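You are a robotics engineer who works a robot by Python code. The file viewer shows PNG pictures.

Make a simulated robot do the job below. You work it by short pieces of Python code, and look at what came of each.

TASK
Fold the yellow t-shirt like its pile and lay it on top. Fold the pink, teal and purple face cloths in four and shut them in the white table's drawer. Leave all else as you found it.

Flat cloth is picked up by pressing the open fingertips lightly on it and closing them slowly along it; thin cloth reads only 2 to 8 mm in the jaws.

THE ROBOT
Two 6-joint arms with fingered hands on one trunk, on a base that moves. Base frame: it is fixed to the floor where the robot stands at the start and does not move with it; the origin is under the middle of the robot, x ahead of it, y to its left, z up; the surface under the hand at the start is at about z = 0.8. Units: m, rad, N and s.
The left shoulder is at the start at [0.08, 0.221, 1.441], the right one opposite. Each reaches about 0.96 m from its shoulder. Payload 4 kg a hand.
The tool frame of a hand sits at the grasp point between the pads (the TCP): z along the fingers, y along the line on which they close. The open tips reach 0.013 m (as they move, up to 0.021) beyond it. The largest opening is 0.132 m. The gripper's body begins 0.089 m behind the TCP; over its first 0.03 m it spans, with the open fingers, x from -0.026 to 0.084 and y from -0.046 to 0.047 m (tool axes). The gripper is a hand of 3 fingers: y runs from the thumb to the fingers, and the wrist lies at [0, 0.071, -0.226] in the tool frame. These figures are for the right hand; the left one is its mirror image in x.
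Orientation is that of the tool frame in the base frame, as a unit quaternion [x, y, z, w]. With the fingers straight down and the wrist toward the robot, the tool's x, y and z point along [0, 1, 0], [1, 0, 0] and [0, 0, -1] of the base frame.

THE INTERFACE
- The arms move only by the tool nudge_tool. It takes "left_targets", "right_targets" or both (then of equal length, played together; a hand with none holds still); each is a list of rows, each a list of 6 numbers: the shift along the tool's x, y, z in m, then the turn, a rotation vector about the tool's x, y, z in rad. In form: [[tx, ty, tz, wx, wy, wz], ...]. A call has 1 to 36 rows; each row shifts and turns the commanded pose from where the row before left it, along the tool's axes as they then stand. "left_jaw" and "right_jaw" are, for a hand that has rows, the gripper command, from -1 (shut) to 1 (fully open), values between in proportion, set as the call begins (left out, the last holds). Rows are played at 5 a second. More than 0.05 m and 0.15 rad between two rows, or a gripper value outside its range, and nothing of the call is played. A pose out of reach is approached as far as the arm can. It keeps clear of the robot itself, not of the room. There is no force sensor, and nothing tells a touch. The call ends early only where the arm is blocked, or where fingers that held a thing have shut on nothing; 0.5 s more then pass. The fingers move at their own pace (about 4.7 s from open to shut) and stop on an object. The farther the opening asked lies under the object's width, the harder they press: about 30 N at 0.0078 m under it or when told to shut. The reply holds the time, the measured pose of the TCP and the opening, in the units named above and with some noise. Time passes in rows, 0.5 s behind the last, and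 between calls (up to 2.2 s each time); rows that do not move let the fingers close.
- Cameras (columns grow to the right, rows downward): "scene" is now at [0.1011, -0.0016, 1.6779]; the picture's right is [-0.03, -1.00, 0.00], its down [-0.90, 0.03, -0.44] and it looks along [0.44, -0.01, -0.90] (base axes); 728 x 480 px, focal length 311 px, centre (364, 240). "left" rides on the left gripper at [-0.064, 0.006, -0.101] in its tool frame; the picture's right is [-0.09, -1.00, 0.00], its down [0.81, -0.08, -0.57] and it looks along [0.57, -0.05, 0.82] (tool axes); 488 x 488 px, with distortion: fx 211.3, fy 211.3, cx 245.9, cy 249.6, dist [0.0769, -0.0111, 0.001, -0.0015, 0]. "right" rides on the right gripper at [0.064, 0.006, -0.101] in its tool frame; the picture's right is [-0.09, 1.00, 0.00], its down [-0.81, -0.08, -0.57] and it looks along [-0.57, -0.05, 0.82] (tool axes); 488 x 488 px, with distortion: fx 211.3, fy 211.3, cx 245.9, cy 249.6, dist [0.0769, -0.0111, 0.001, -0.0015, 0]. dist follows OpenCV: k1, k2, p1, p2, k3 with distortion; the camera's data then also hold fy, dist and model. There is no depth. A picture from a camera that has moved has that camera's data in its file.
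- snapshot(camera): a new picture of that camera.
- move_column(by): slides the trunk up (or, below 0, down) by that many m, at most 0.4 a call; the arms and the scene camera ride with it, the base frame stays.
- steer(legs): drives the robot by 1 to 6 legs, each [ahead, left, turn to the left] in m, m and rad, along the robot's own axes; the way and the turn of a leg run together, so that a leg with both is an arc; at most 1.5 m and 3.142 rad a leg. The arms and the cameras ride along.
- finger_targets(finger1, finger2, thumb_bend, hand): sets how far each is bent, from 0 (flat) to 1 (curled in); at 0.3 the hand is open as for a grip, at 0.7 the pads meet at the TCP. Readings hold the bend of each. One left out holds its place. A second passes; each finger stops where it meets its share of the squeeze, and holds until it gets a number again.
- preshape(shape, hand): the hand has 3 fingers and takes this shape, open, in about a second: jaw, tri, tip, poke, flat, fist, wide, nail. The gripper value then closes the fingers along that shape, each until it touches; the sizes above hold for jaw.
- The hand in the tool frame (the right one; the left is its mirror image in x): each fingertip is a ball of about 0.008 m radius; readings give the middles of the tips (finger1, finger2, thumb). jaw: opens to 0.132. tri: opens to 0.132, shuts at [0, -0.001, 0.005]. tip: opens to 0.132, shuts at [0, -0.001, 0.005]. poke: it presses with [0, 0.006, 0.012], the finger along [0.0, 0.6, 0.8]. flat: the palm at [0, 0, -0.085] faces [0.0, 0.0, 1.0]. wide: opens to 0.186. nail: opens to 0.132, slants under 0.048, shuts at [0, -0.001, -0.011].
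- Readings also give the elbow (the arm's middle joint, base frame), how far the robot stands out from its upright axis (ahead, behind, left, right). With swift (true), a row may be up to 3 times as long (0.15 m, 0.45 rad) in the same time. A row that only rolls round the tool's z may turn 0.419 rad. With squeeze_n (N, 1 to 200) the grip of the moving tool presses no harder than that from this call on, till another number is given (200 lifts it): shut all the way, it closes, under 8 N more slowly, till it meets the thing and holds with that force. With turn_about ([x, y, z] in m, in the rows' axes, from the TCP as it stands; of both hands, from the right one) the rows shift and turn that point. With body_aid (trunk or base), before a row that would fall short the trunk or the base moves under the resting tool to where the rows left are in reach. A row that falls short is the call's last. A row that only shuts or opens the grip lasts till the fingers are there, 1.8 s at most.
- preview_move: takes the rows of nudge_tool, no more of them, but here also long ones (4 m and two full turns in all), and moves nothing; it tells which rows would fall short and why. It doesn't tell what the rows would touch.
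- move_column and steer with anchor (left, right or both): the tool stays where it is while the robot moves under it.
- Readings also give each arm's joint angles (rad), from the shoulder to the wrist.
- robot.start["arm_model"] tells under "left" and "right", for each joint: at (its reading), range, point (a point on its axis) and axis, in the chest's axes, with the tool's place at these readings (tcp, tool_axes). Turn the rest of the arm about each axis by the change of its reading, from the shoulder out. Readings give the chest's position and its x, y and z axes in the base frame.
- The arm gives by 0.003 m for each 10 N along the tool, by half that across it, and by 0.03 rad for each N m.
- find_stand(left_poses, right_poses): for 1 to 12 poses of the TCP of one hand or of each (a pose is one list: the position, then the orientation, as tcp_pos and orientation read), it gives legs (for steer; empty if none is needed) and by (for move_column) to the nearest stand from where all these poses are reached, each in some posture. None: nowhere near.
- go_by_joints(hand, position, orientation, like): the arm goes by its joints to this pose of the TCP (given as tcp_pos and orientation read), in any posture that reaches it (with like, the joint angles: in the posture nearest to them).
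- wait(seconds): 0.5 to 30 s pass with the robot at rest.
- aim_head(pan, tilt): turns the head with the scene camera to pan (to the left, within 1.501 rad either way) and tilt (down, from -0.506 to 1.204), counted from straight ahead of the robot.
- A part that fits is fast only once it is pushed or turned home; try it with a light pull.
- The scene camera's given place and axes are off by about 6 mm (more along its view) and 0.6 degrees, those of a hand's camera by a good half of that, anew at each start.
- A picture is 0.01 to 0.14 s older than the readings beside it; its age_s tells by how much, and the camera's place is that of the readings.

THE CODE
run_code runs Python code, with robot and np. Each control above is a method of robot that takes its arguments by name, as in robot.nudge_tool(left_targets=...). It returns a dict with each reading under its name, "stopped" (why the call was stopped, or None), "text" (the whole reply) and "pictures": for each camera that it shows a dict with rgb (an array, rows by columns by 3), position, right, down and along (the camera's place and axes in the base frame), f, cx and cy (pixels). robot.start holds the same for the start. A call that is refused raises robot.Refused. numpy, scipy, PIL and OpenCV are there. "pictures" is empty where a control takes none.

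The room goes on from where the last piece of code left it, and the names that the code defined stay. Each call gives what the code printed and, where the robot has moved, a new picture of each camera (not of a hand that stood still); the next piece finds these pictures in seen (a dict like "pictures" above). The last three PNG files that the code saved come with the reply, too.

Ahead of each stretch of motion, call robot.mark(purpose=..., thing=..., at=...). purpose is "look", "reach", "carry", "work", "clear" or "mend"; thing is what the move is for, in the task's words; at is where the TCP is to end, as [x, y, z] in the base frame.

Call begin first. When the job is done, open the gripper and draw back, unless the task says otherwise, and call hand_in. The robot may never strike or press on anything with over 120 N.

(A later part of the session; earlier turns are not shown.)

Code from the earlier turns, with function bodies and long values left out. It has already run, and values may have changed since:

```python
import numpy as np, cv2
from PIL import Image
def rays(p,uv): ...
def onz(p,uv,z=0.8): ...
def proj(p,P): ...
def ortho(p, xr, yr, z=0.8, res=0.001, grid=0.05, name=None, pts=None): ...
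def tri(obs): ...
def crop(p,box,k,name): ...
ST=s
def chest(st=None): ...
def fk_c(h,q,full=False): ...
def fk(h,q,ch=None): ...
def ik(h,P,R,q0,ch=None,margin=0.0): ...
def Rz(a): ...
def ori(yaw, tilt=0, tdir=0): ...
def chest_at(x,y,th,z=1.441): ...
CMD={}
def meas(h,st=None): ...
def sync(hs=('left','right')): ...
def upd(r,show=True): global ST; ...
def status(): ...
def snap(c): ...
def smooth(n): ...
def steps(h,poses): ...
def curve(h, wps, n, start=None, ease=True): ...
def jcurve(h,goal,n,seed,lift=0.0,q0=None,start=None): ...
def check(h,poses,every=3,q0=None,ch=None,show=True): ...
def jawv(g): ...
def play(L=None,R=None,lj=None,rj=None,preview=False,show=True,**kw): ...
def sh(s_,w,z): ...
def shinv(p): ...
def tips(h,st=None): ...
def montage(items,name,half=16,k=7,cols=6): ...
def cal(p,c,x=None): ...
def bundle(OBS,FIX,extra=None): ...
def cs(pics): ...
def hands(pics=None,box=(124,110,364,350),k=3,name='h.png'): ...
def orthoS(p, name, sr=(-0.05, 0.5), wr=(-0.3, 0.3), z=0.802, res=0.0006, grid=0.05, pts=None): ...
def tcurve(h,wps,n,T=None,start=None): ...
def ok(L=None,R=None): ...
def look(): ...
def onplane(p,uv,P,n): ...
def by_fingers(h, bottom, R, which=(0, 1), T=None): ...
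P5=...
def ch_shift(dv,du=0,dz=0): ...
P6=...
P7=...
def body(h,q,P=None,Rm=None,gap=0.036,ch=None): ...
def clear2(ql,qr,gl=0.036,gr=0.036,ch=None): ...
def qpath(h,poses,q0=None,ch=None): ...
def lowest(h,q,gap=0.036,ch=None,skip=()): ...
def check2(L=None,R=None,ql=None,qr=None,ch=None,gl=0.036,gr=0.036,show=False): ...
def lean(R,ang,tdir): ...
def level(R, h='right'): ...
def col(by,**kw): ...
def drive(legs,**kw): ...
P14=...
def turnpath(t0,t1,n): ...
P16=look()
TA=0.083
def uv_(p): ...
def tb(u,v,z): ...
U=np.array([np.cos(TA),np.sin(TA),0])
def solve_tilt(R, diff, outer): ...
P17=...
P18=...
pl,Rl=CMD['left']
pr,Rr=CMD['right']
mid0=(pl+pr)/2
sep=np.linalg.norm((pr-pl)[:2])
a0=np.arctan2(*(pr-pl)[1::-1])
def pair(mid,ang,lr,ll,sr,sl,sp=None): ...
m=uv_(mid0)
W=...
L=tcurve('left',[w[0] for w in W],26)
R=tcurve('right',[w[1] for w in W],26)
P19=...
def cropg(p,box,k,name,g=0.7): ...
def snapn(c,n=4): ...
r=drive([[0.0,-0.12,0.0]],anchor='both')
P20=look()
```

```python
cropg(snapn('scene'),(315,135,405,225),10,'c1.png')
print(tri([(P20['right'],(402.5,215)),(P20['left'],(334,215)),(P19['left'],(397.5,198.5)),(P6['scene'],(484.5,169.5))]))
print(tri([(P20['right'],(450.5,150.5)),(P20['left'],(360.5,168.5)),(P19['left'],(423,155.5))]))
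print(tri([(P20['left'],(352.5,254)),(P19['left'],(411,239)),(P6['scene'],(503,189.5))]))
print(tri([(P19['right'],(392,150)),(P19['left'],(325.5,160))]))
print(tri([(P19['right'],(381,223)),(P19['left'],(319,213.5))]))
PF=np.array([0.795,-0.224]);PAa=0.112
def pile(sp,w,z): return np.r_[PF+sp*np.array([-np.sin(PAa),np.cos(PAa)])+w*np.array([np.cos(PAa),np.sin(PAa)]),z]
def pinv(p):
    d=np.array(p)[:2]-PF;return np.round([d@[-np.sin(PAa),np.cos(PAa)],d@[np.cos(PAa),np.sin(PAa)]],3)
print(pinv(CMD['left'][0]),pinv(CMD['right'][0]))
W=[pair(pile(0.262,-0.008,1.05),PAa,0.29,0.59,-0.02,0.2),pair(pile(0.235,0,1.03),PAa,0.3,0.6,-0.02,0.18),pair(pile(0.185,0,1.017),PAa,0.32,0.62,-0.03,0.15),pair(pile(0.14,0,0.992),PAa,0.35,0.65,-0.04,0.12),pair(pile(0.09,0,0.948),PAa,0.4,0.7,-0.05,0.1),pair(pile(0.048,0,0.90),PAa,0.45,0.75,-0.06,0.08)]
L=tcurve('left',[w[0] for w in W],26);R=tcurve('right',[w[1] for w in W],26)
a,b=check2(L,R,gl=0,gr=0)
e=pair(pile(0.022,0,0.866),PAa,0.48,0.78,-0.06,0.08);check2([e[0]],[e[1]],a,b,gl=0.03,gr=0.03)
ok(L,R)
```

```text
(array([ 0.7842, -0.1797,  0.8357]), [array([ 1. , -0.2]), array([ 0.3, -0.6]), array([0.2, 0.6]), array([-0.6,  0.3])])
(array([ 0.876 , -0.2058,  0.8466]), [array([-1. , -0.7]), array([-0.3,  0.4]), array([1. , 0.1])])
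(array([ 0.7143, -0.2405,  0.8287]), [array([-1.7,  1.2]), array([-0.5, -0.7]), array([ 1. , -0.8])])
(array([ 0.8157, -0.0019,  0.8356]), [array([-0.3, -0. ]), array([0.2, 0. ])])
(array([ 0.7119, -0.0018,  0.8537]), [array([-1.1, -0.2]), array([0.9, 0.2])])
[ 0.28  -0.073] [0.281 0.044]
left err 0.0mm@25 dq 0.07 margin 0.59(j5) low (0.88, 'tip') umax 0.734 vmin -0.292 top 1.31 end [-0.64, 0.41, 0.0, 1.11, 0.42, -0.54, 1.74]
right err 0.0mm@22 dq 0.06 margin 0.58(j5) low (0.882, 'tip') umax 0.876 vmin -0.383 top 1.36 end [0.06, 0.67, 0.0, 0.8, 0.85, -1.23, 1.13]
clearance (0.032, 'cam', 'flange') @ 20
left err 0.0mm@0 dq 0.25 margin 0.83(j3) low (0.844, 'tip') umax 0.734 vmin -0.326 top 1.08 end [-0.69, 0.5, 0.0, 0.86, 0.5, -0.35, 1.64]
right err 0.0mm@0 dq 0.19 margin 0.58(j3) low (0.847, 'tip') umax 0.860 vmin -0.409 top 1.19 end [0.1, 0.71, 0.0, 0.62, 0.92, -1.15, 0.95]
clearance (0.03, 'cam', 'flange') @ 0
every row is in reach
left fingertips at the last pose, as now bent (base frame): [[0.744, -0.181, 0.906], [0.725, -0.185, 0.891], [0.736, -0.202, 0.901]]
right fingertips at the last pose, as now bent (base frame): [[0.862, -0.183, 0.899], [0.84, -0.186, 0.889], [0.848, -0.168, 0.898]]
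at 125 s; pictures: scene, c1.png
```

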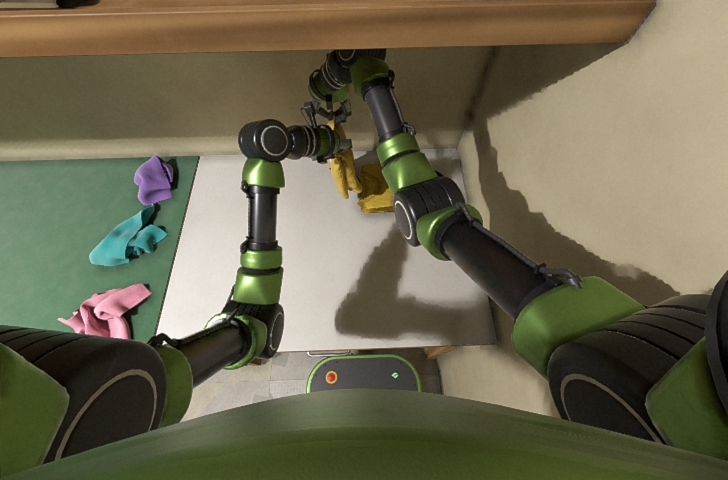

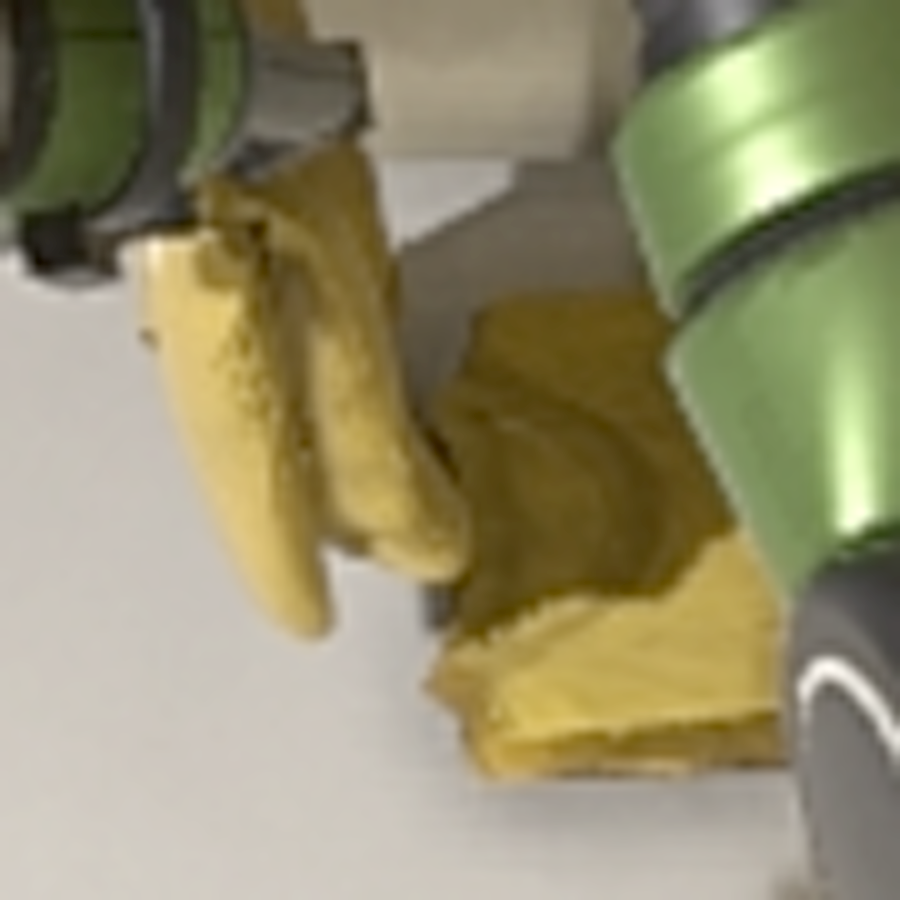

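```python
W=[pair(pile(0.283,-0.008,1.045),PAa,0.29,0.59,-0.02,0.2),pair(pile(0.262,-0.002,1.023),PAa,0.3,0.6,-0.02,0.19),pair(pile(0.21,0,1.02),PAa,0.31,0.61,-0.02,0.17),pair(pile(0.165,0,1.005),PAa,0.33,0.63,-0.03,0.15),pair(pile(0.125,0,0.98),PAa,0.36,0.65,-0.04,0.12),pair(pile(0.085,0,0.945),PAa,0.4,0.69,-0.05,0.1),pair(pile(0.045,0,0.895),PAa,0.44,0.72,-0.06,0.08)]
L=tcurve('left',[w[0] for w in W],30);R=tcurve('right',[w[1] for w in W],30)
check2(L,R,gl=0,gr=0)
if ok(L,R):
    robot.mark(purpose='carry',thing='yellow t-shirt',at=W[-1][1][0].tolist())
    r=play(L,R)
    P21=look();hands(P21,box=(0,40,400,440),k=2);cropg(P21['scene'],(335,130,465,230),8,'c1.png',g=0.85)
```

```text
left err 0.0mm@27 dq 0.07 margin 0.59(j5) low (0.875, 'tip') umax 0.734 vmin -0.294 top 1.31 end [-0.64, 0.43, 0.0, 1.08, 0.44, -0.55, 1.74]
right err 0.0mm@27 dq 0.06 margin 0.58(j5) low (0.877, 'tip') umax 0.875 vmin -0.386 top 1.36 end [0.06, 0.68, 0.0, 0.76, 0.86, -1.22, 1.11]
clearance (0.03, 'cam', 'flange') @ 26
every row is in reach
left fingertips at the last pose, as now bent (base frame): [[0.744, -0.184, 0.901], [0.725, -0.189, 0.887], [0.737, -0.206, 0.896]]
right fingertips at the last pose, as now bent (base frame): [[0.862, -0.186, 0.894], [0.84, -0.189, 0.885], [0.848, -0.171, 0.893]]
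left p [ 0.7331 -0.188   0.8967] dp(mm) [ 1.  -2.2  1.7] drot [-0.003  0.001  0.006] gap 0.0058 q [-0.65, 0.42, 0.0, 1.11, 0.42, -0.56, 1.77]
right p [ 0.847  -0.1762  0.8955] dp(mm) [-0.8 -3.4  0.5] drot [-0.001 -0.002 -0.   ] gap 0.0014 q [0.06, 0.65, 0.0, 0.82, 0.85, -1.24, 1.13]
t 133.2 base [0.0644, -0.07, 0.081] chest z 1.441
at 134 s; pictures: scene, right, left, h.png, c1.png
```

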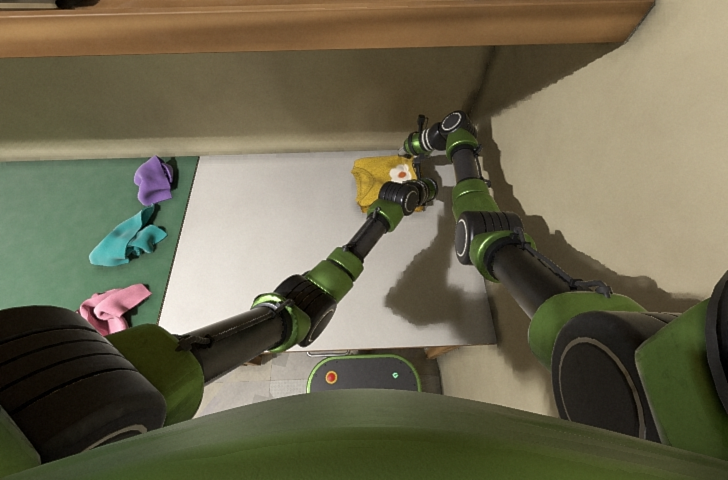

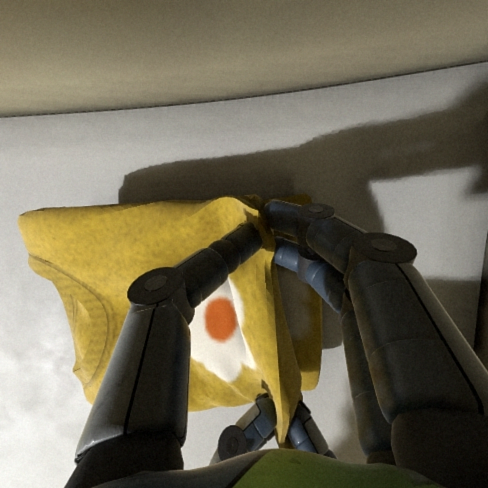

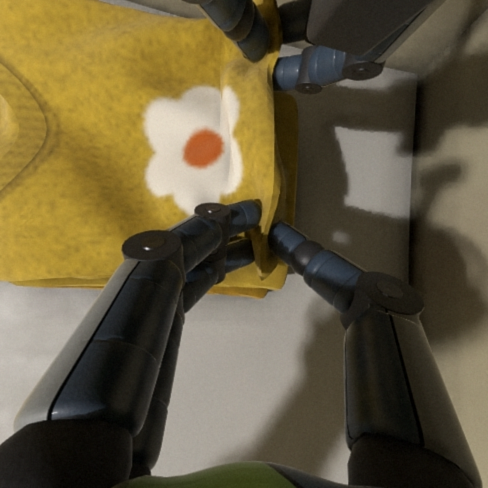

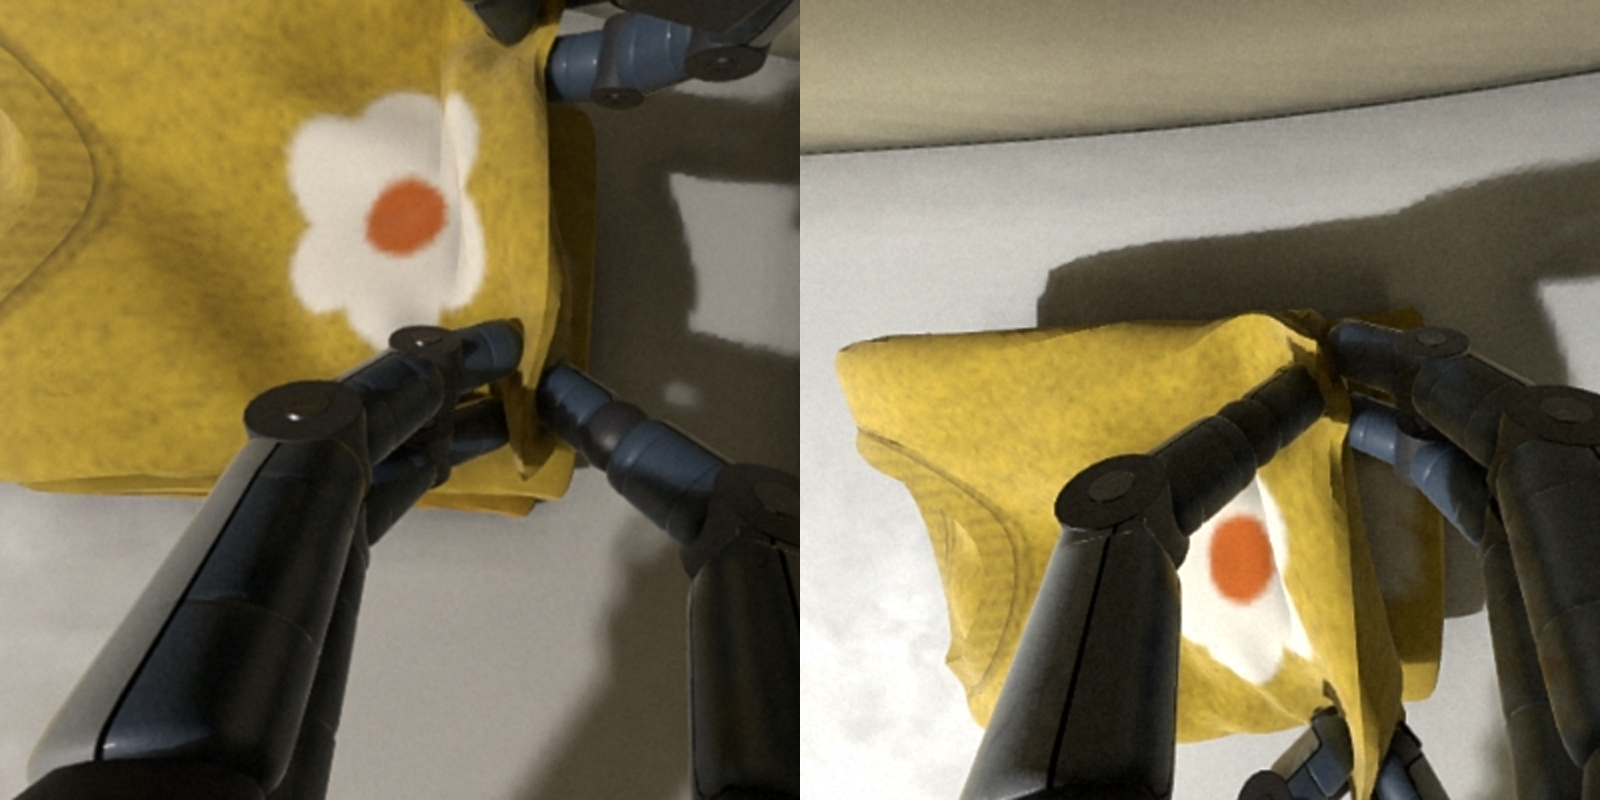

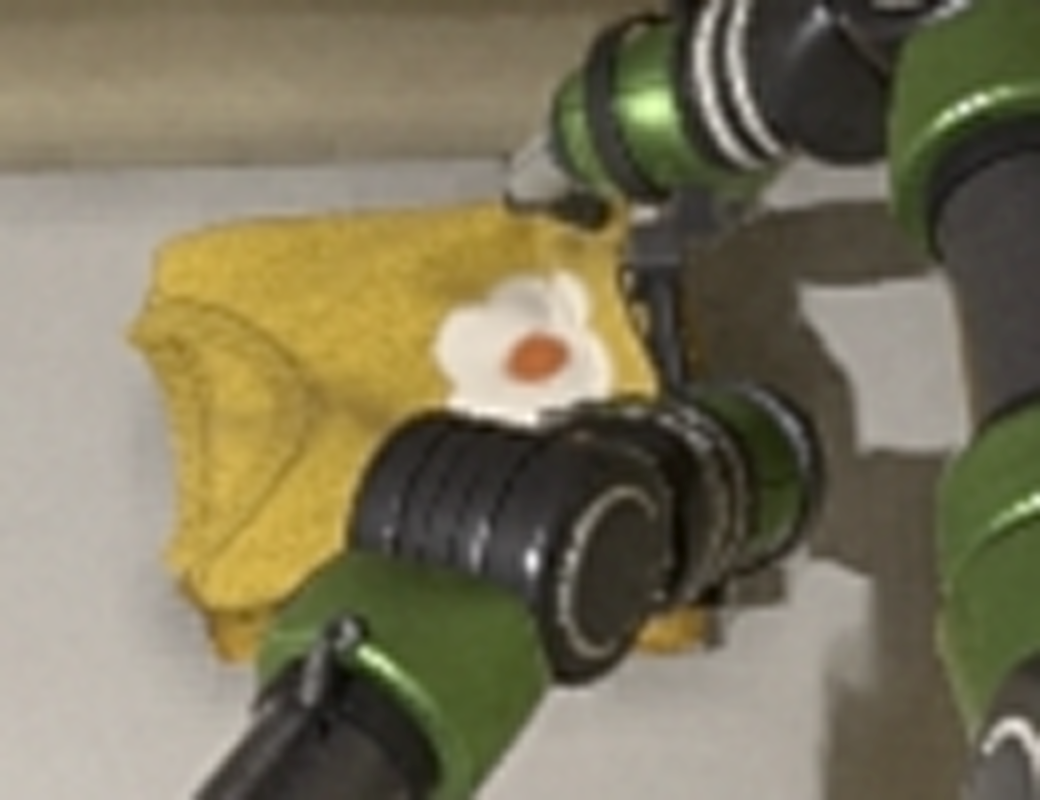

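```python
def orthoP(p,name,z=0.85,pts=None):
    A=Rz(-PAa);o=np.r_[PF,0]
    q={**p,'position':A@(np.array(p['position'])-o),'right':A@p['right'],'down':A@p['down'],'along':A@p['along']}
    ortho(q,(-0.13,0.13),(-0.05,0.29),z=z,res=0.0004,grid=0.02,name=name,pts=None if pts is None else [A@(np.array(t)-o) for t in pts])
for a,b in (((28.5,261),(351,171.3)),((73,371),(355.7,199.7)),((18,217),(354.5,161))):
    X,e=tri([(P21['right'],a),(P21['scene'],b)]);print(pinv(X),X[2],e)
X,e=tri([(P21['right'],(220,319)),(P21['left'],(203,148)),(P21['scene'],(402.3,174.7))]);print('flower',pinv(X),X[2],e, 'pile flower',pinv((0.7842,-0.1797)))
pc=[pile(0,0.088,0),pile(0,-0.088,0),pile(0.2,0.088,0),pile(0.2,-0.088,0),(0.8157,-0.002,0),(0.713,-0.012,0)]
orthoP(P21['scene'],'o1.png',z=0.855,pts=pc);orthoP(P21['left'],'o2.png',z=0.836,pts=pc)
```

```text
[0.235 0.047] 0.8496688135372746 [array([1. , 0.4]), array([-0.1, -0.2])]
[ 0.225 -0.061] 0.8431639728386762 [array([1.5, 0.3]), array([-0.3, -0.2])]
[0.221 0.082] 0.8590447255465424 [array([1.7, 0.8]), array([-0.1, -0.3])]
flower [0.073 0.002] 0.8773601421134716 [array([-0.7,  0.6]), array([2.9, 0.6]), array([-0.4, -0. ])] pile flower [ 0.045 -0.006]
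at 134 s; pictures: o1.png, o2.png
```

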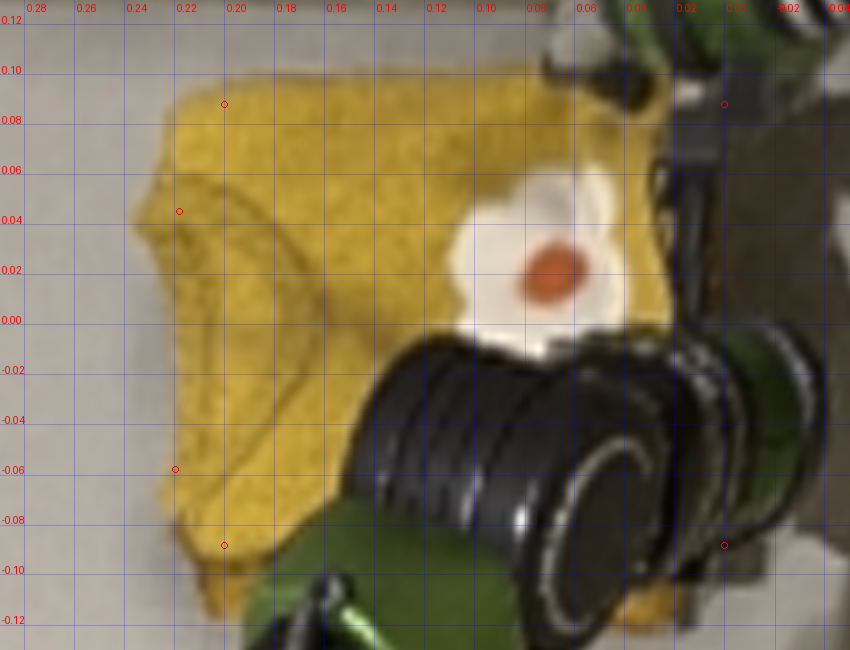

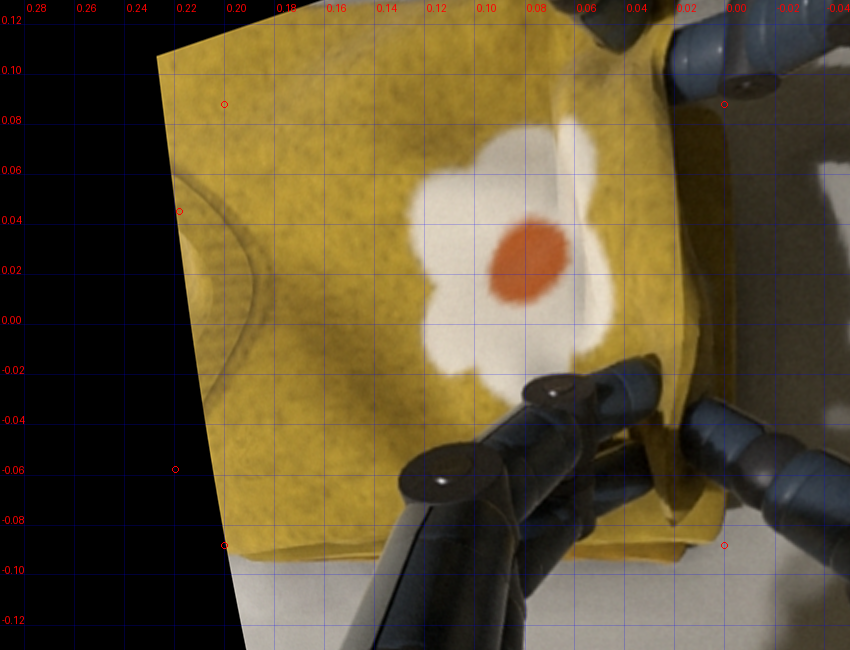

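```python
W=[pair(pile(0.028,0,0.877),PAa,0.46,0.72,-0.04,0.07),pair(pile(0.016,0,0.868),PAa,0.47,0.72,-0.02,0.07)]
L=tcurve('left',[w[0] for w in W],7);R=tcurve('right',[w[1] for w in W],7)
a,b=check2(L,R,gl=0,gr=0)
W2=[pair(pile(0.011,0,0.871),PAa,0.47,0.72,-0.01,0.07),pair(pile(0.008,0,0.879),PAa,0.47,0.72,0,0.07),pair(pile(0.01,-0.004,0.91),PAa,0.47,0.72,0,0.07),pair(pile(0.03,-0.03,0.96),PAa,0.47,0.72,0,0.1)]
L2=tcurve('left',[w[0] for w in W2],14,T=[0.3,0.55,0.78,1],start=L[-1]);R2=tcurve('right',[w[1] for w in W2],14,T=[0.3,0.55,0.78,1],start=R[-1])
check2(L2,R2,a,b,gl=0.028,gr=0.028)
if ok(L+L2,R+R2):
    robot.mark(purpose='carry',thing='yellow t-shirt',at=W[-1][1][0].tolist())
    r=play(L,R,show=False)
    robot.mark(purpose='clear',thing='yellow t-shirt',at=W2[-1][1][0].tolist())
    r=play(L2,R2,lj=0.03,rj=0.03)
    P22=look();hands(P22,box=(0,40,400,440),k=2);orthoP(P22['scene'],'o1.png',z=0.858,pts=pc)
```

```text
left err 0.0mm@6 dq 0.05 margin 0.82(j3) low (0.848, 'tip') umax 0.735 vmin -0.324 top 1.11 end [-0.68, 0.52, 0.0, 0.85, 0.48, -0.42, 1.69]
right err 0.0mm@0 dq 0.07 margin 0.61(j3) low (0.85, 'tip') umax 0.864 vmin -0.407 top 1.20 end [0.09, 0.7, 0.0, 0.64, 0.86, -1.15, 0.99]
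clearance (0.022, 'cam', 'flange') @ 5
left err 0.0mm@2 dq 0.12 margin 0.81(j3) low (0.847, 'tip') umax 0.735 vmin -0.339 top 1.18 end [-0.69, 0.37, 0.0, 1.36, 0.29, -0.72, 1.94]
right err 0.0mm@3 dq 0.12 margin 0.59(j5) low (0.85, 'tip') umax 0.861 vmin -0.411 top 1.22 end [0.07, 0.53, 0.0, 1.22, 0.75, -1.42, 1.31]
clearance (0.021, 'cam', 'flange') @ 4
every row is in reach
left fingertips at the last pose, as now bent (base frame): [[0.716, -0.202, 0.966], [0.697, -0.207, 0.951], [0.708, -0.224, 0.961]]
right fingertips at the last pose, as now bent (base frame): [[0.834, -0.205, 0.96], [0.812, -0.207, 0.95], [0.82, -0.189, 0.958]]
left p [ 0.704  -0.2061  0.9615] dp(mm) [ 0.  -2.1  1.5] drot [-0.004 -0.     0.005] gap 0.0302 q [-0.7, 0.36, 0.0, 1.38, 0.27, -0.73, 1.96]
right p [ 0.8187 -0.1941  0.9601] dp(mm) [-1.  -3.1  0.1] drot [ 0.003 -0.001  0.004] gap 0.0288 q [0.08, 0.51, 0.0, 1.25, 0.76, -1.43, 1.31]
t 141.7 base [0.0644, -0.07, 0.081] chest z 1.441
at 142 s; pictures: scene, right, left, h.png, o1.png
```

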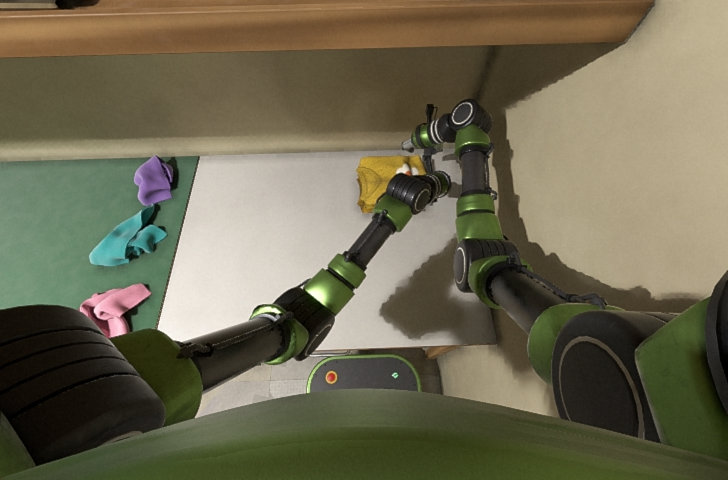

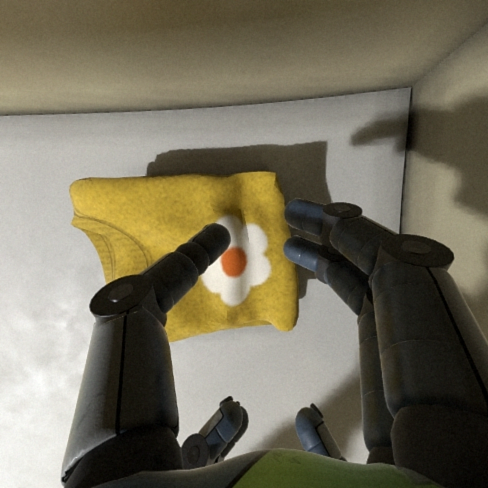

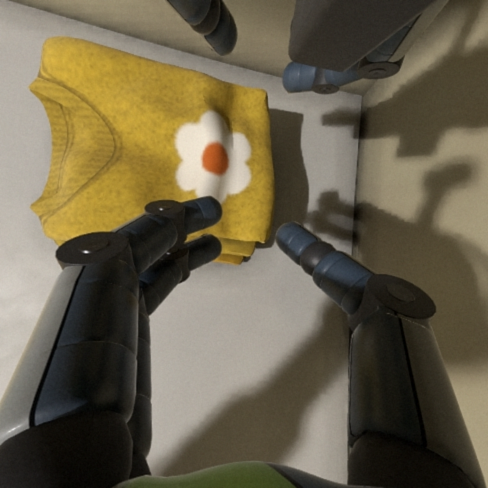

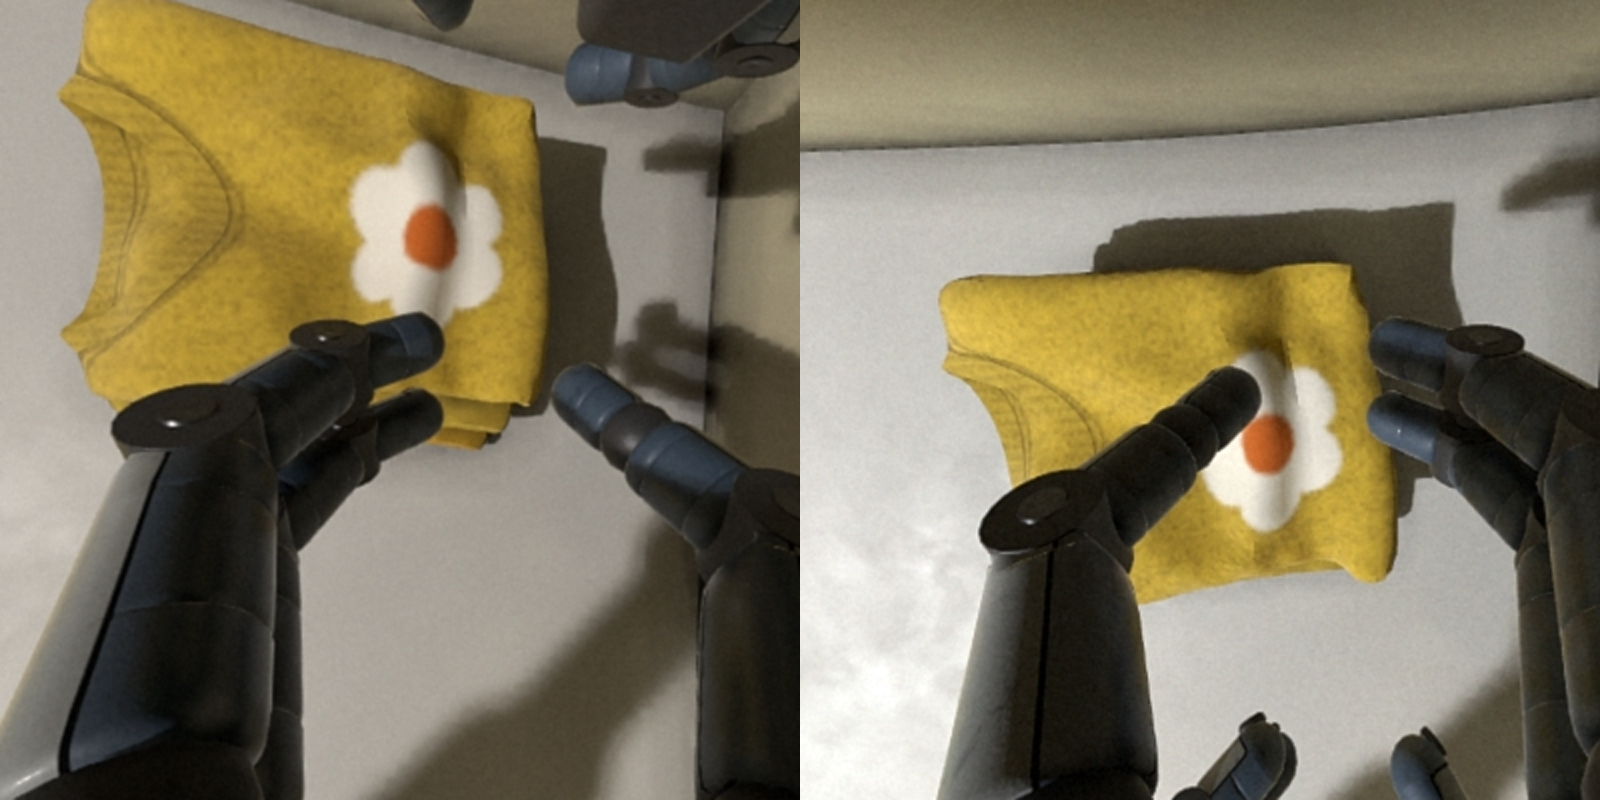

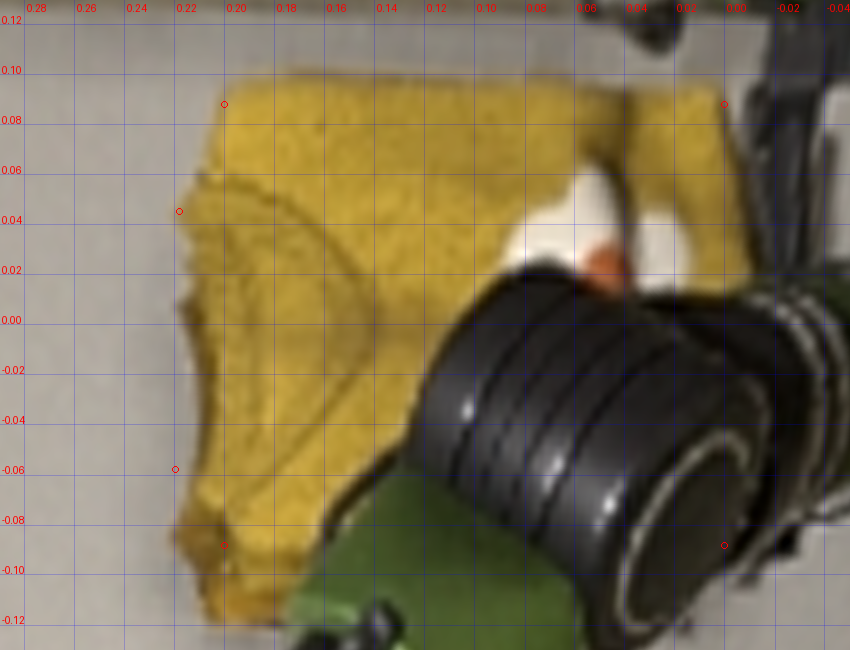

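```python
for nm,a,b in (('flower',(233.5,262.5),(215.5,158.5)),('neck far',(72,223),(29,88.5)),('far fold corner',(275,173),(266,91)),('near fold corner',(291,330),(264,243)),('petal right',(270,266),(250,176)),('far shoulder',(72,183),(46,40))):
    X,e=tri([(P22['right'],a),(P22['left'],b)]);print(nm,pinv(X),round(X[2],4),e)
cropg(snapn('scene'),(50,145,200,345),6,'c1.png',g=1)
```

```text
flower [ 0.052 -0.001] 0.8786 [array([-0.9, -0. ]), array([1. , 0.3])]
neck far [0.224 0.049] 0.8498 [array([-0.9, -0. ]), array([1.1, 0.6])]
far fold corner [0.007 0.079] 0.8755 [array([-1., -0.]), array([0.8, 0.2])]
near fold corner [-0.002 -0.076] 0.8722 [array([0.1, 0. ]), array([-0.1, -0. ])]
petal right [ 0.016 -0.008] 0.8701 [array([-0.8, -0.1]), array([0.8, 0.2])]
far shoulder [0.205 0.087] 0.8628 [array([-2.1, -0.2]), array([2.4, 1.7])]
at 142 s; pictures: c1.png
```

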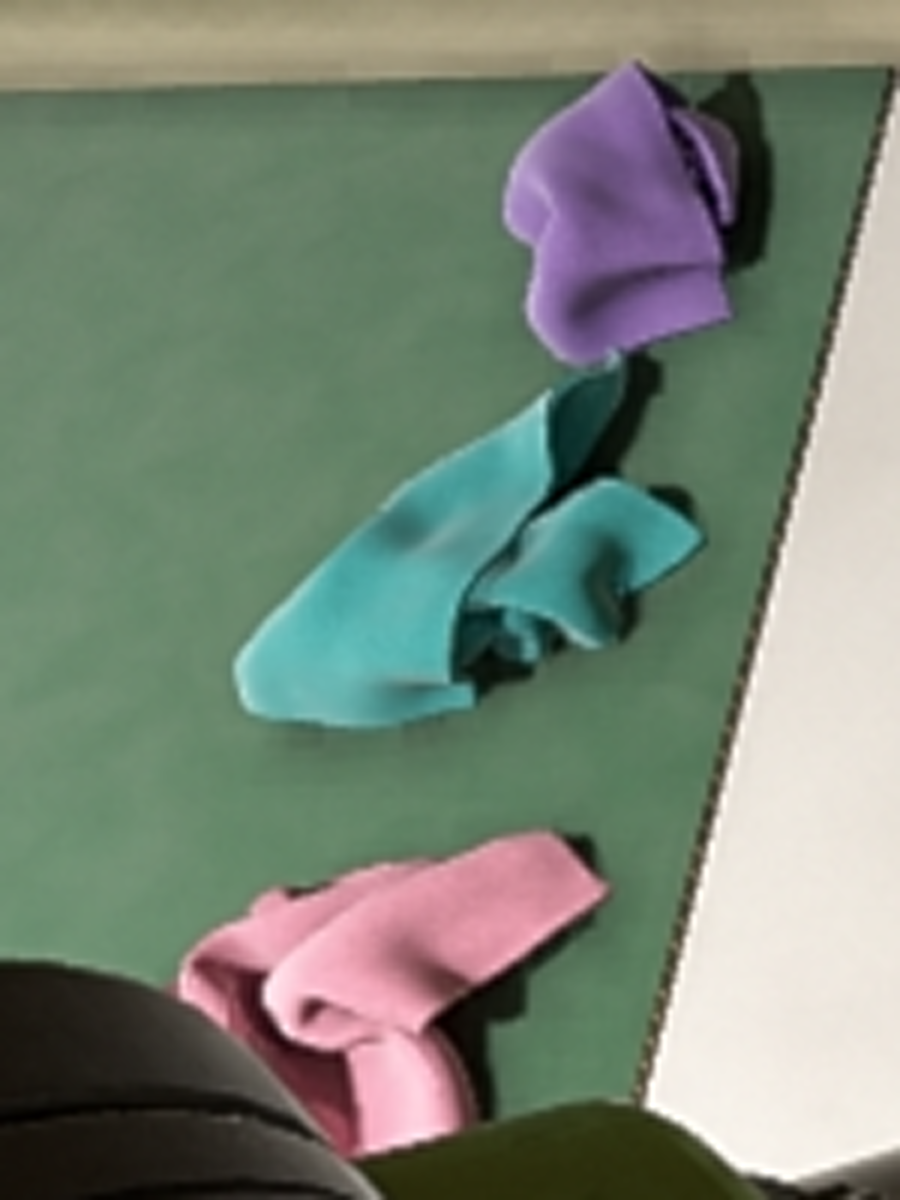

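```python
def avg(pp):
    p=dict(pp[0]);p['rgb']=np.mean([q['rgb'] for q in pp],0).round().astype(np.uint8);return p
S1=avg([P5['scene'],P6['scene'],P17['scene'],P18['scene'],P19['scene']])
cropg(S1,(150,255,260,340),12,'c1.png',g=1.2)
cropg(S1,(170,135,280,255),10,'c2.png',g=1)
cropg(P16['left'],(100,330,380,488),5,'c3.png',g=1)
```

```text
at 142 s; pictures: c1.png, c2.png, c3.png
```

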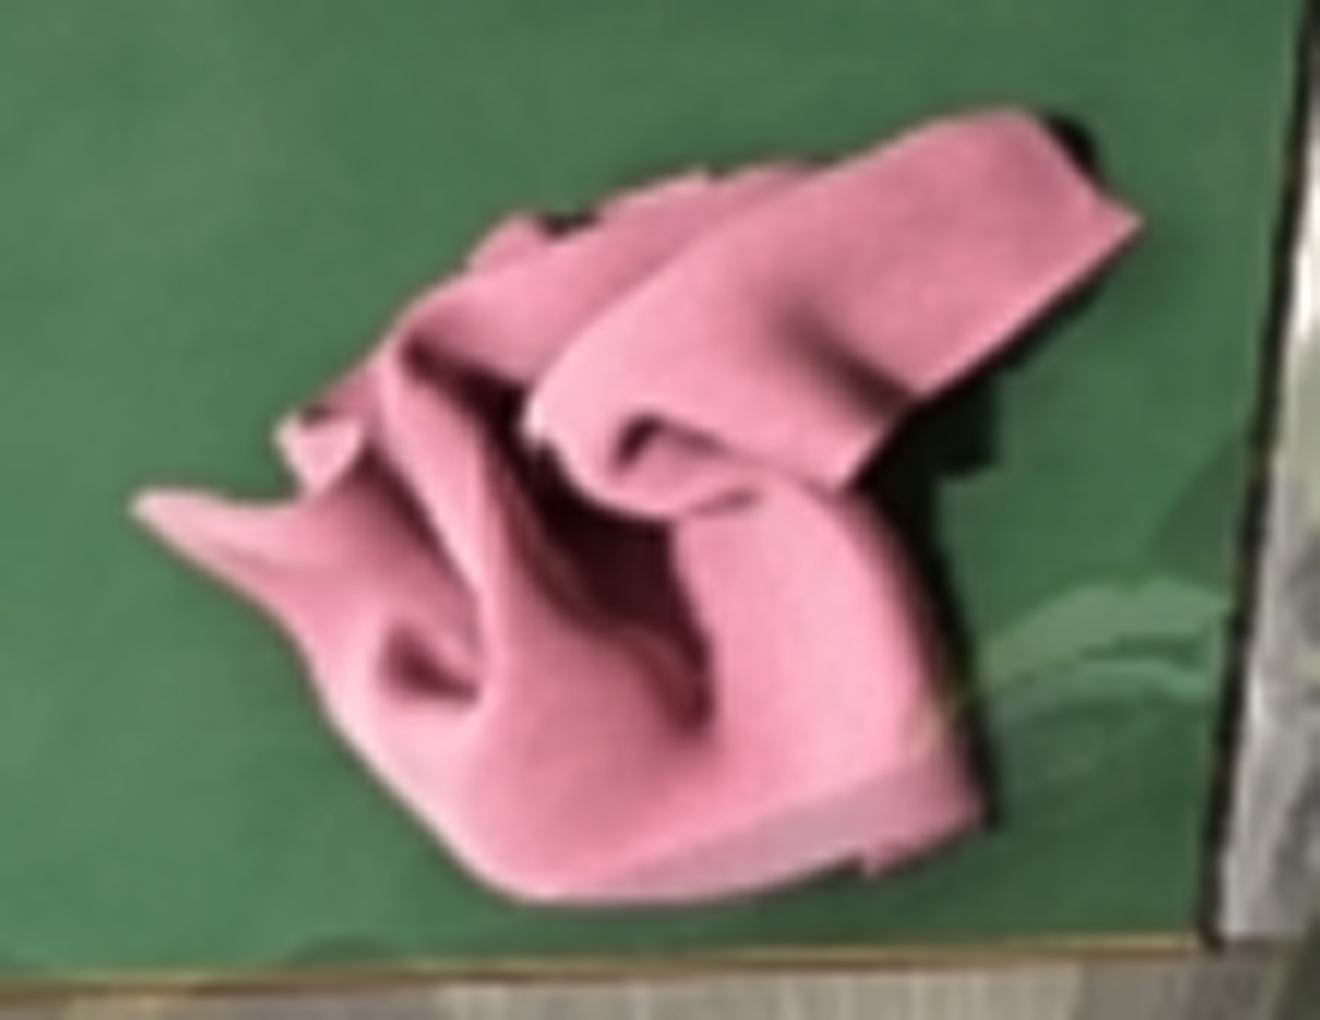

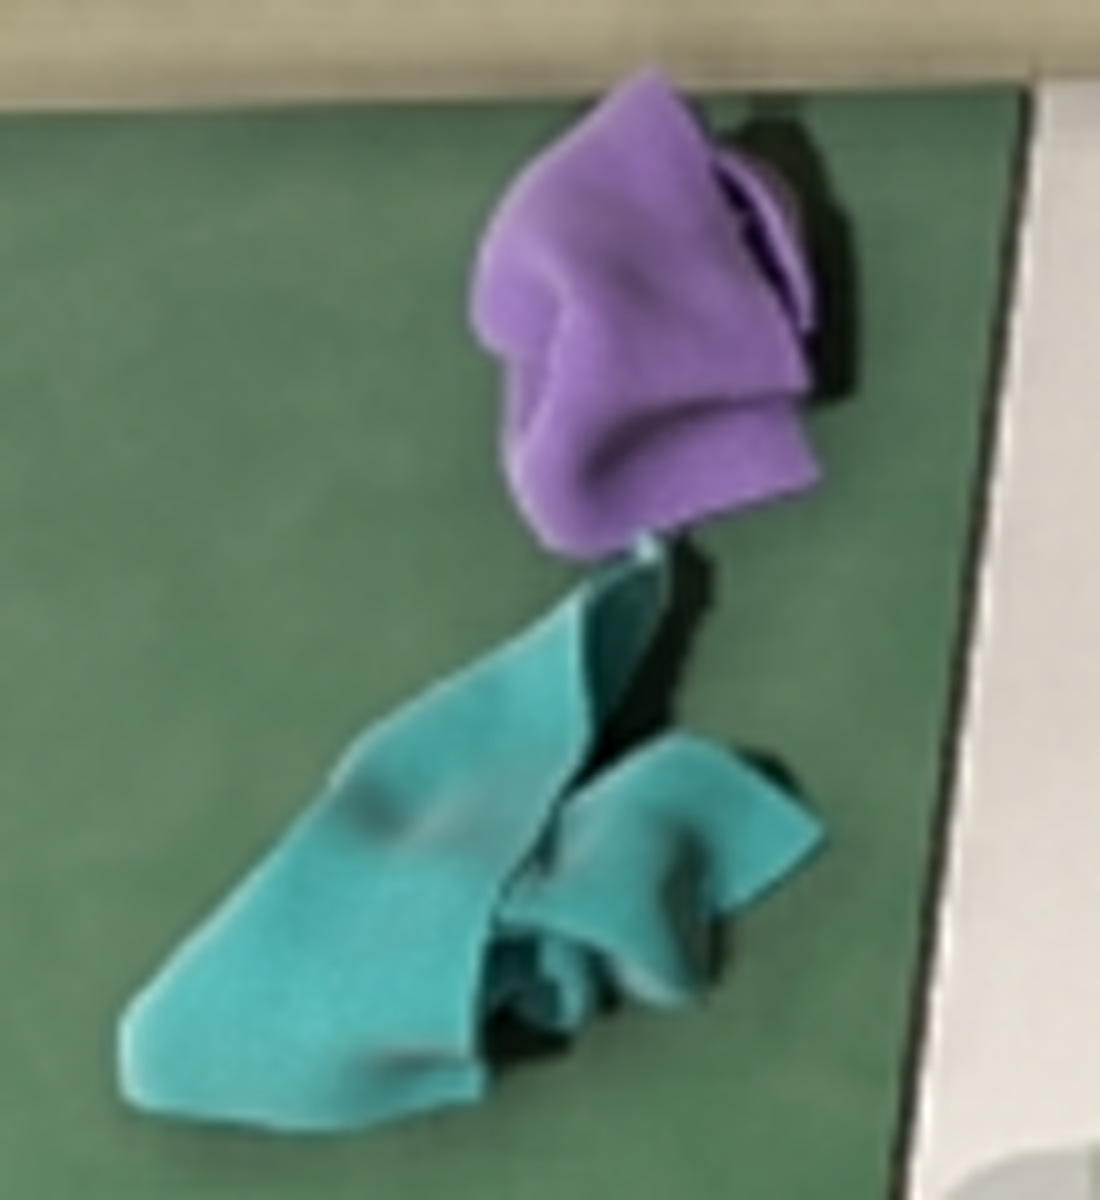

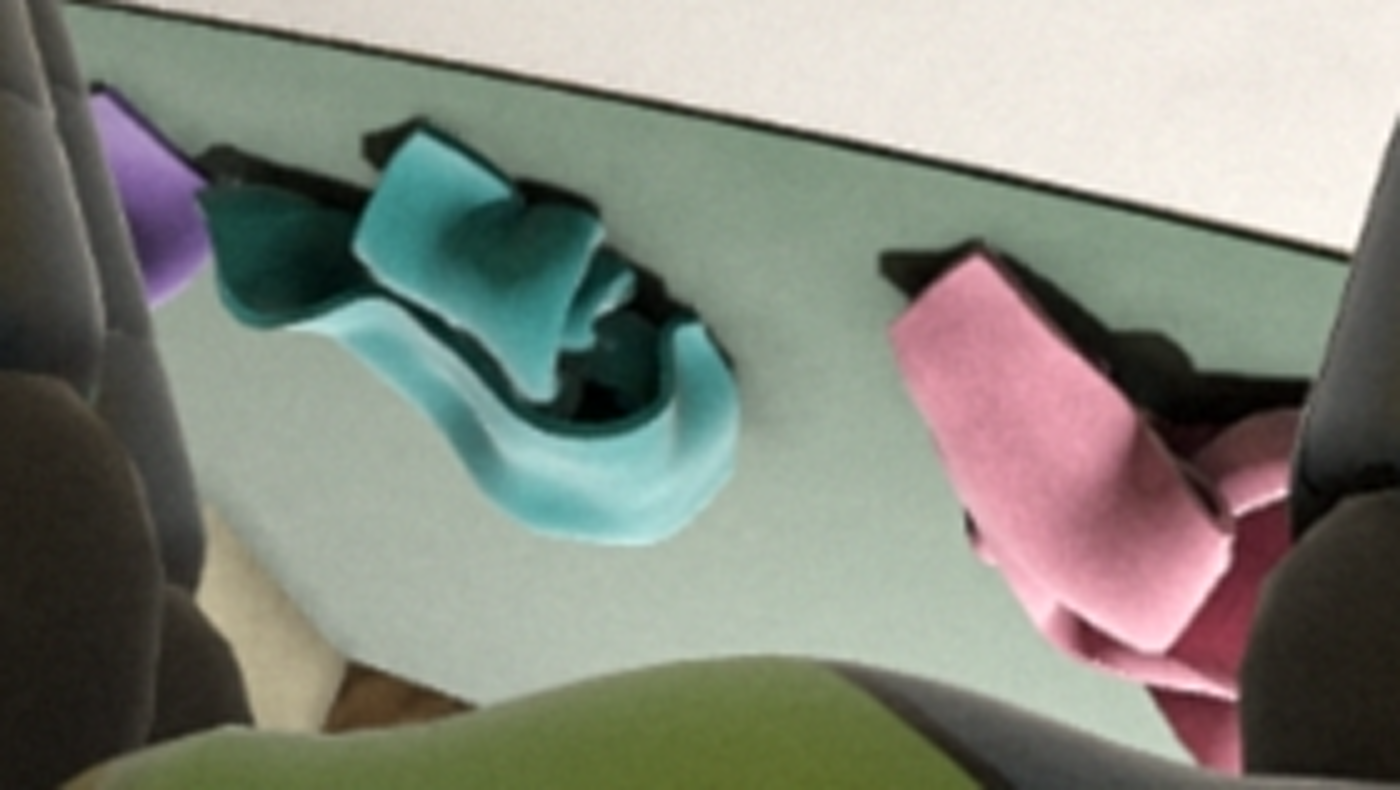

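```python
def orthoT(p,name,ur,vr,z=0.803,res=0.0006,grid=0.05,pts=None):
    A=Rz(-TA)
    q={**p,'position':A@np.array(p['position']),'right':A@p['right'],'down':A@p['down'],'along':A@p['along']}
    return ortho(q,ur,vr,z=z,res=res,grid=grid,name=name,pts=None if pts is None else [A@np.r_[t[:2],0] for t in pts])
S2=P22['scene']
def T3(nm,obs):
    X,e=tri(obs);print(nm,uv_(X),[x.tolist() for x in e]);return X
pkA=T3('pink A',[(S1,(244.7,273)),(P16['left'],(295.5,380.3)),(S2,(151,292.5))])
T3('pink A2',[(S1,(234.5,263.7)),(P16['left'],(277.7,395.5)),(S2,(141.3,283.2))])
T3('teal R',[(S1,(252.3,217.5)),(P16['left'],(183.5,355.3)),(S2,(167.2,233.7))])
T3('teal F',[(S1,(218.3,244.3)),(P16['left'],(239.7,394)),(S2,(128.5,262.5))])
T3('teal E',[(S1,(234,188.3)),(P16['left'],(140,368.5)),(S2,(151.7,203))])
T3('purple',[(S1,(251.8,182.3)),(P16['left'],(120.5,348)),(S2,(171.7,197.3))])
orthoT(P20['right'],'o1.png',(-2.0,0.6),(-0.6,2.2),z=0.0,res=0.003,grid=0.25)
orthoT(P14['right'],'o2.png',(-2.0,0.6),(-0.6,2.2),z=0.0,res=0.003,grid=0.25)
orthoT(P7['right'],'o3.png',(-2.0,0.6),(-0.6,2.2),z=0.0,res=0.003,grid=0.25);
```

```text
pink A [0.429 0.531 0.805] [[-0.0, -0.0], [0.3, -0.1], [0.0, -0.1]]
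pink A2 [0.454 0.558 0.819] [[0.4, 0.1], [0.4, -0.5], [-0.6, -0.3]]
teal R [0.62  0.532 0.805] [[0.1, 0.1], [-0.2, -0.1], [-0.2, -0.0]]
teal F [0.526 0.625 0.805] [[0.2, 0.1], [0.6, -0.2], [-0.3, -0.5]]
teal E [0.734 0.607 0.809] [[0.0, -0.0], [0.3, 0.1], [0.1, -0.1]]
purple [0.759 0.551 0.804] [[0.2, 0.4], [0.1, -0.0], [-0.2, -0.4]]
at 142 s; pictures: o1.png, o2.png, o3.png
```

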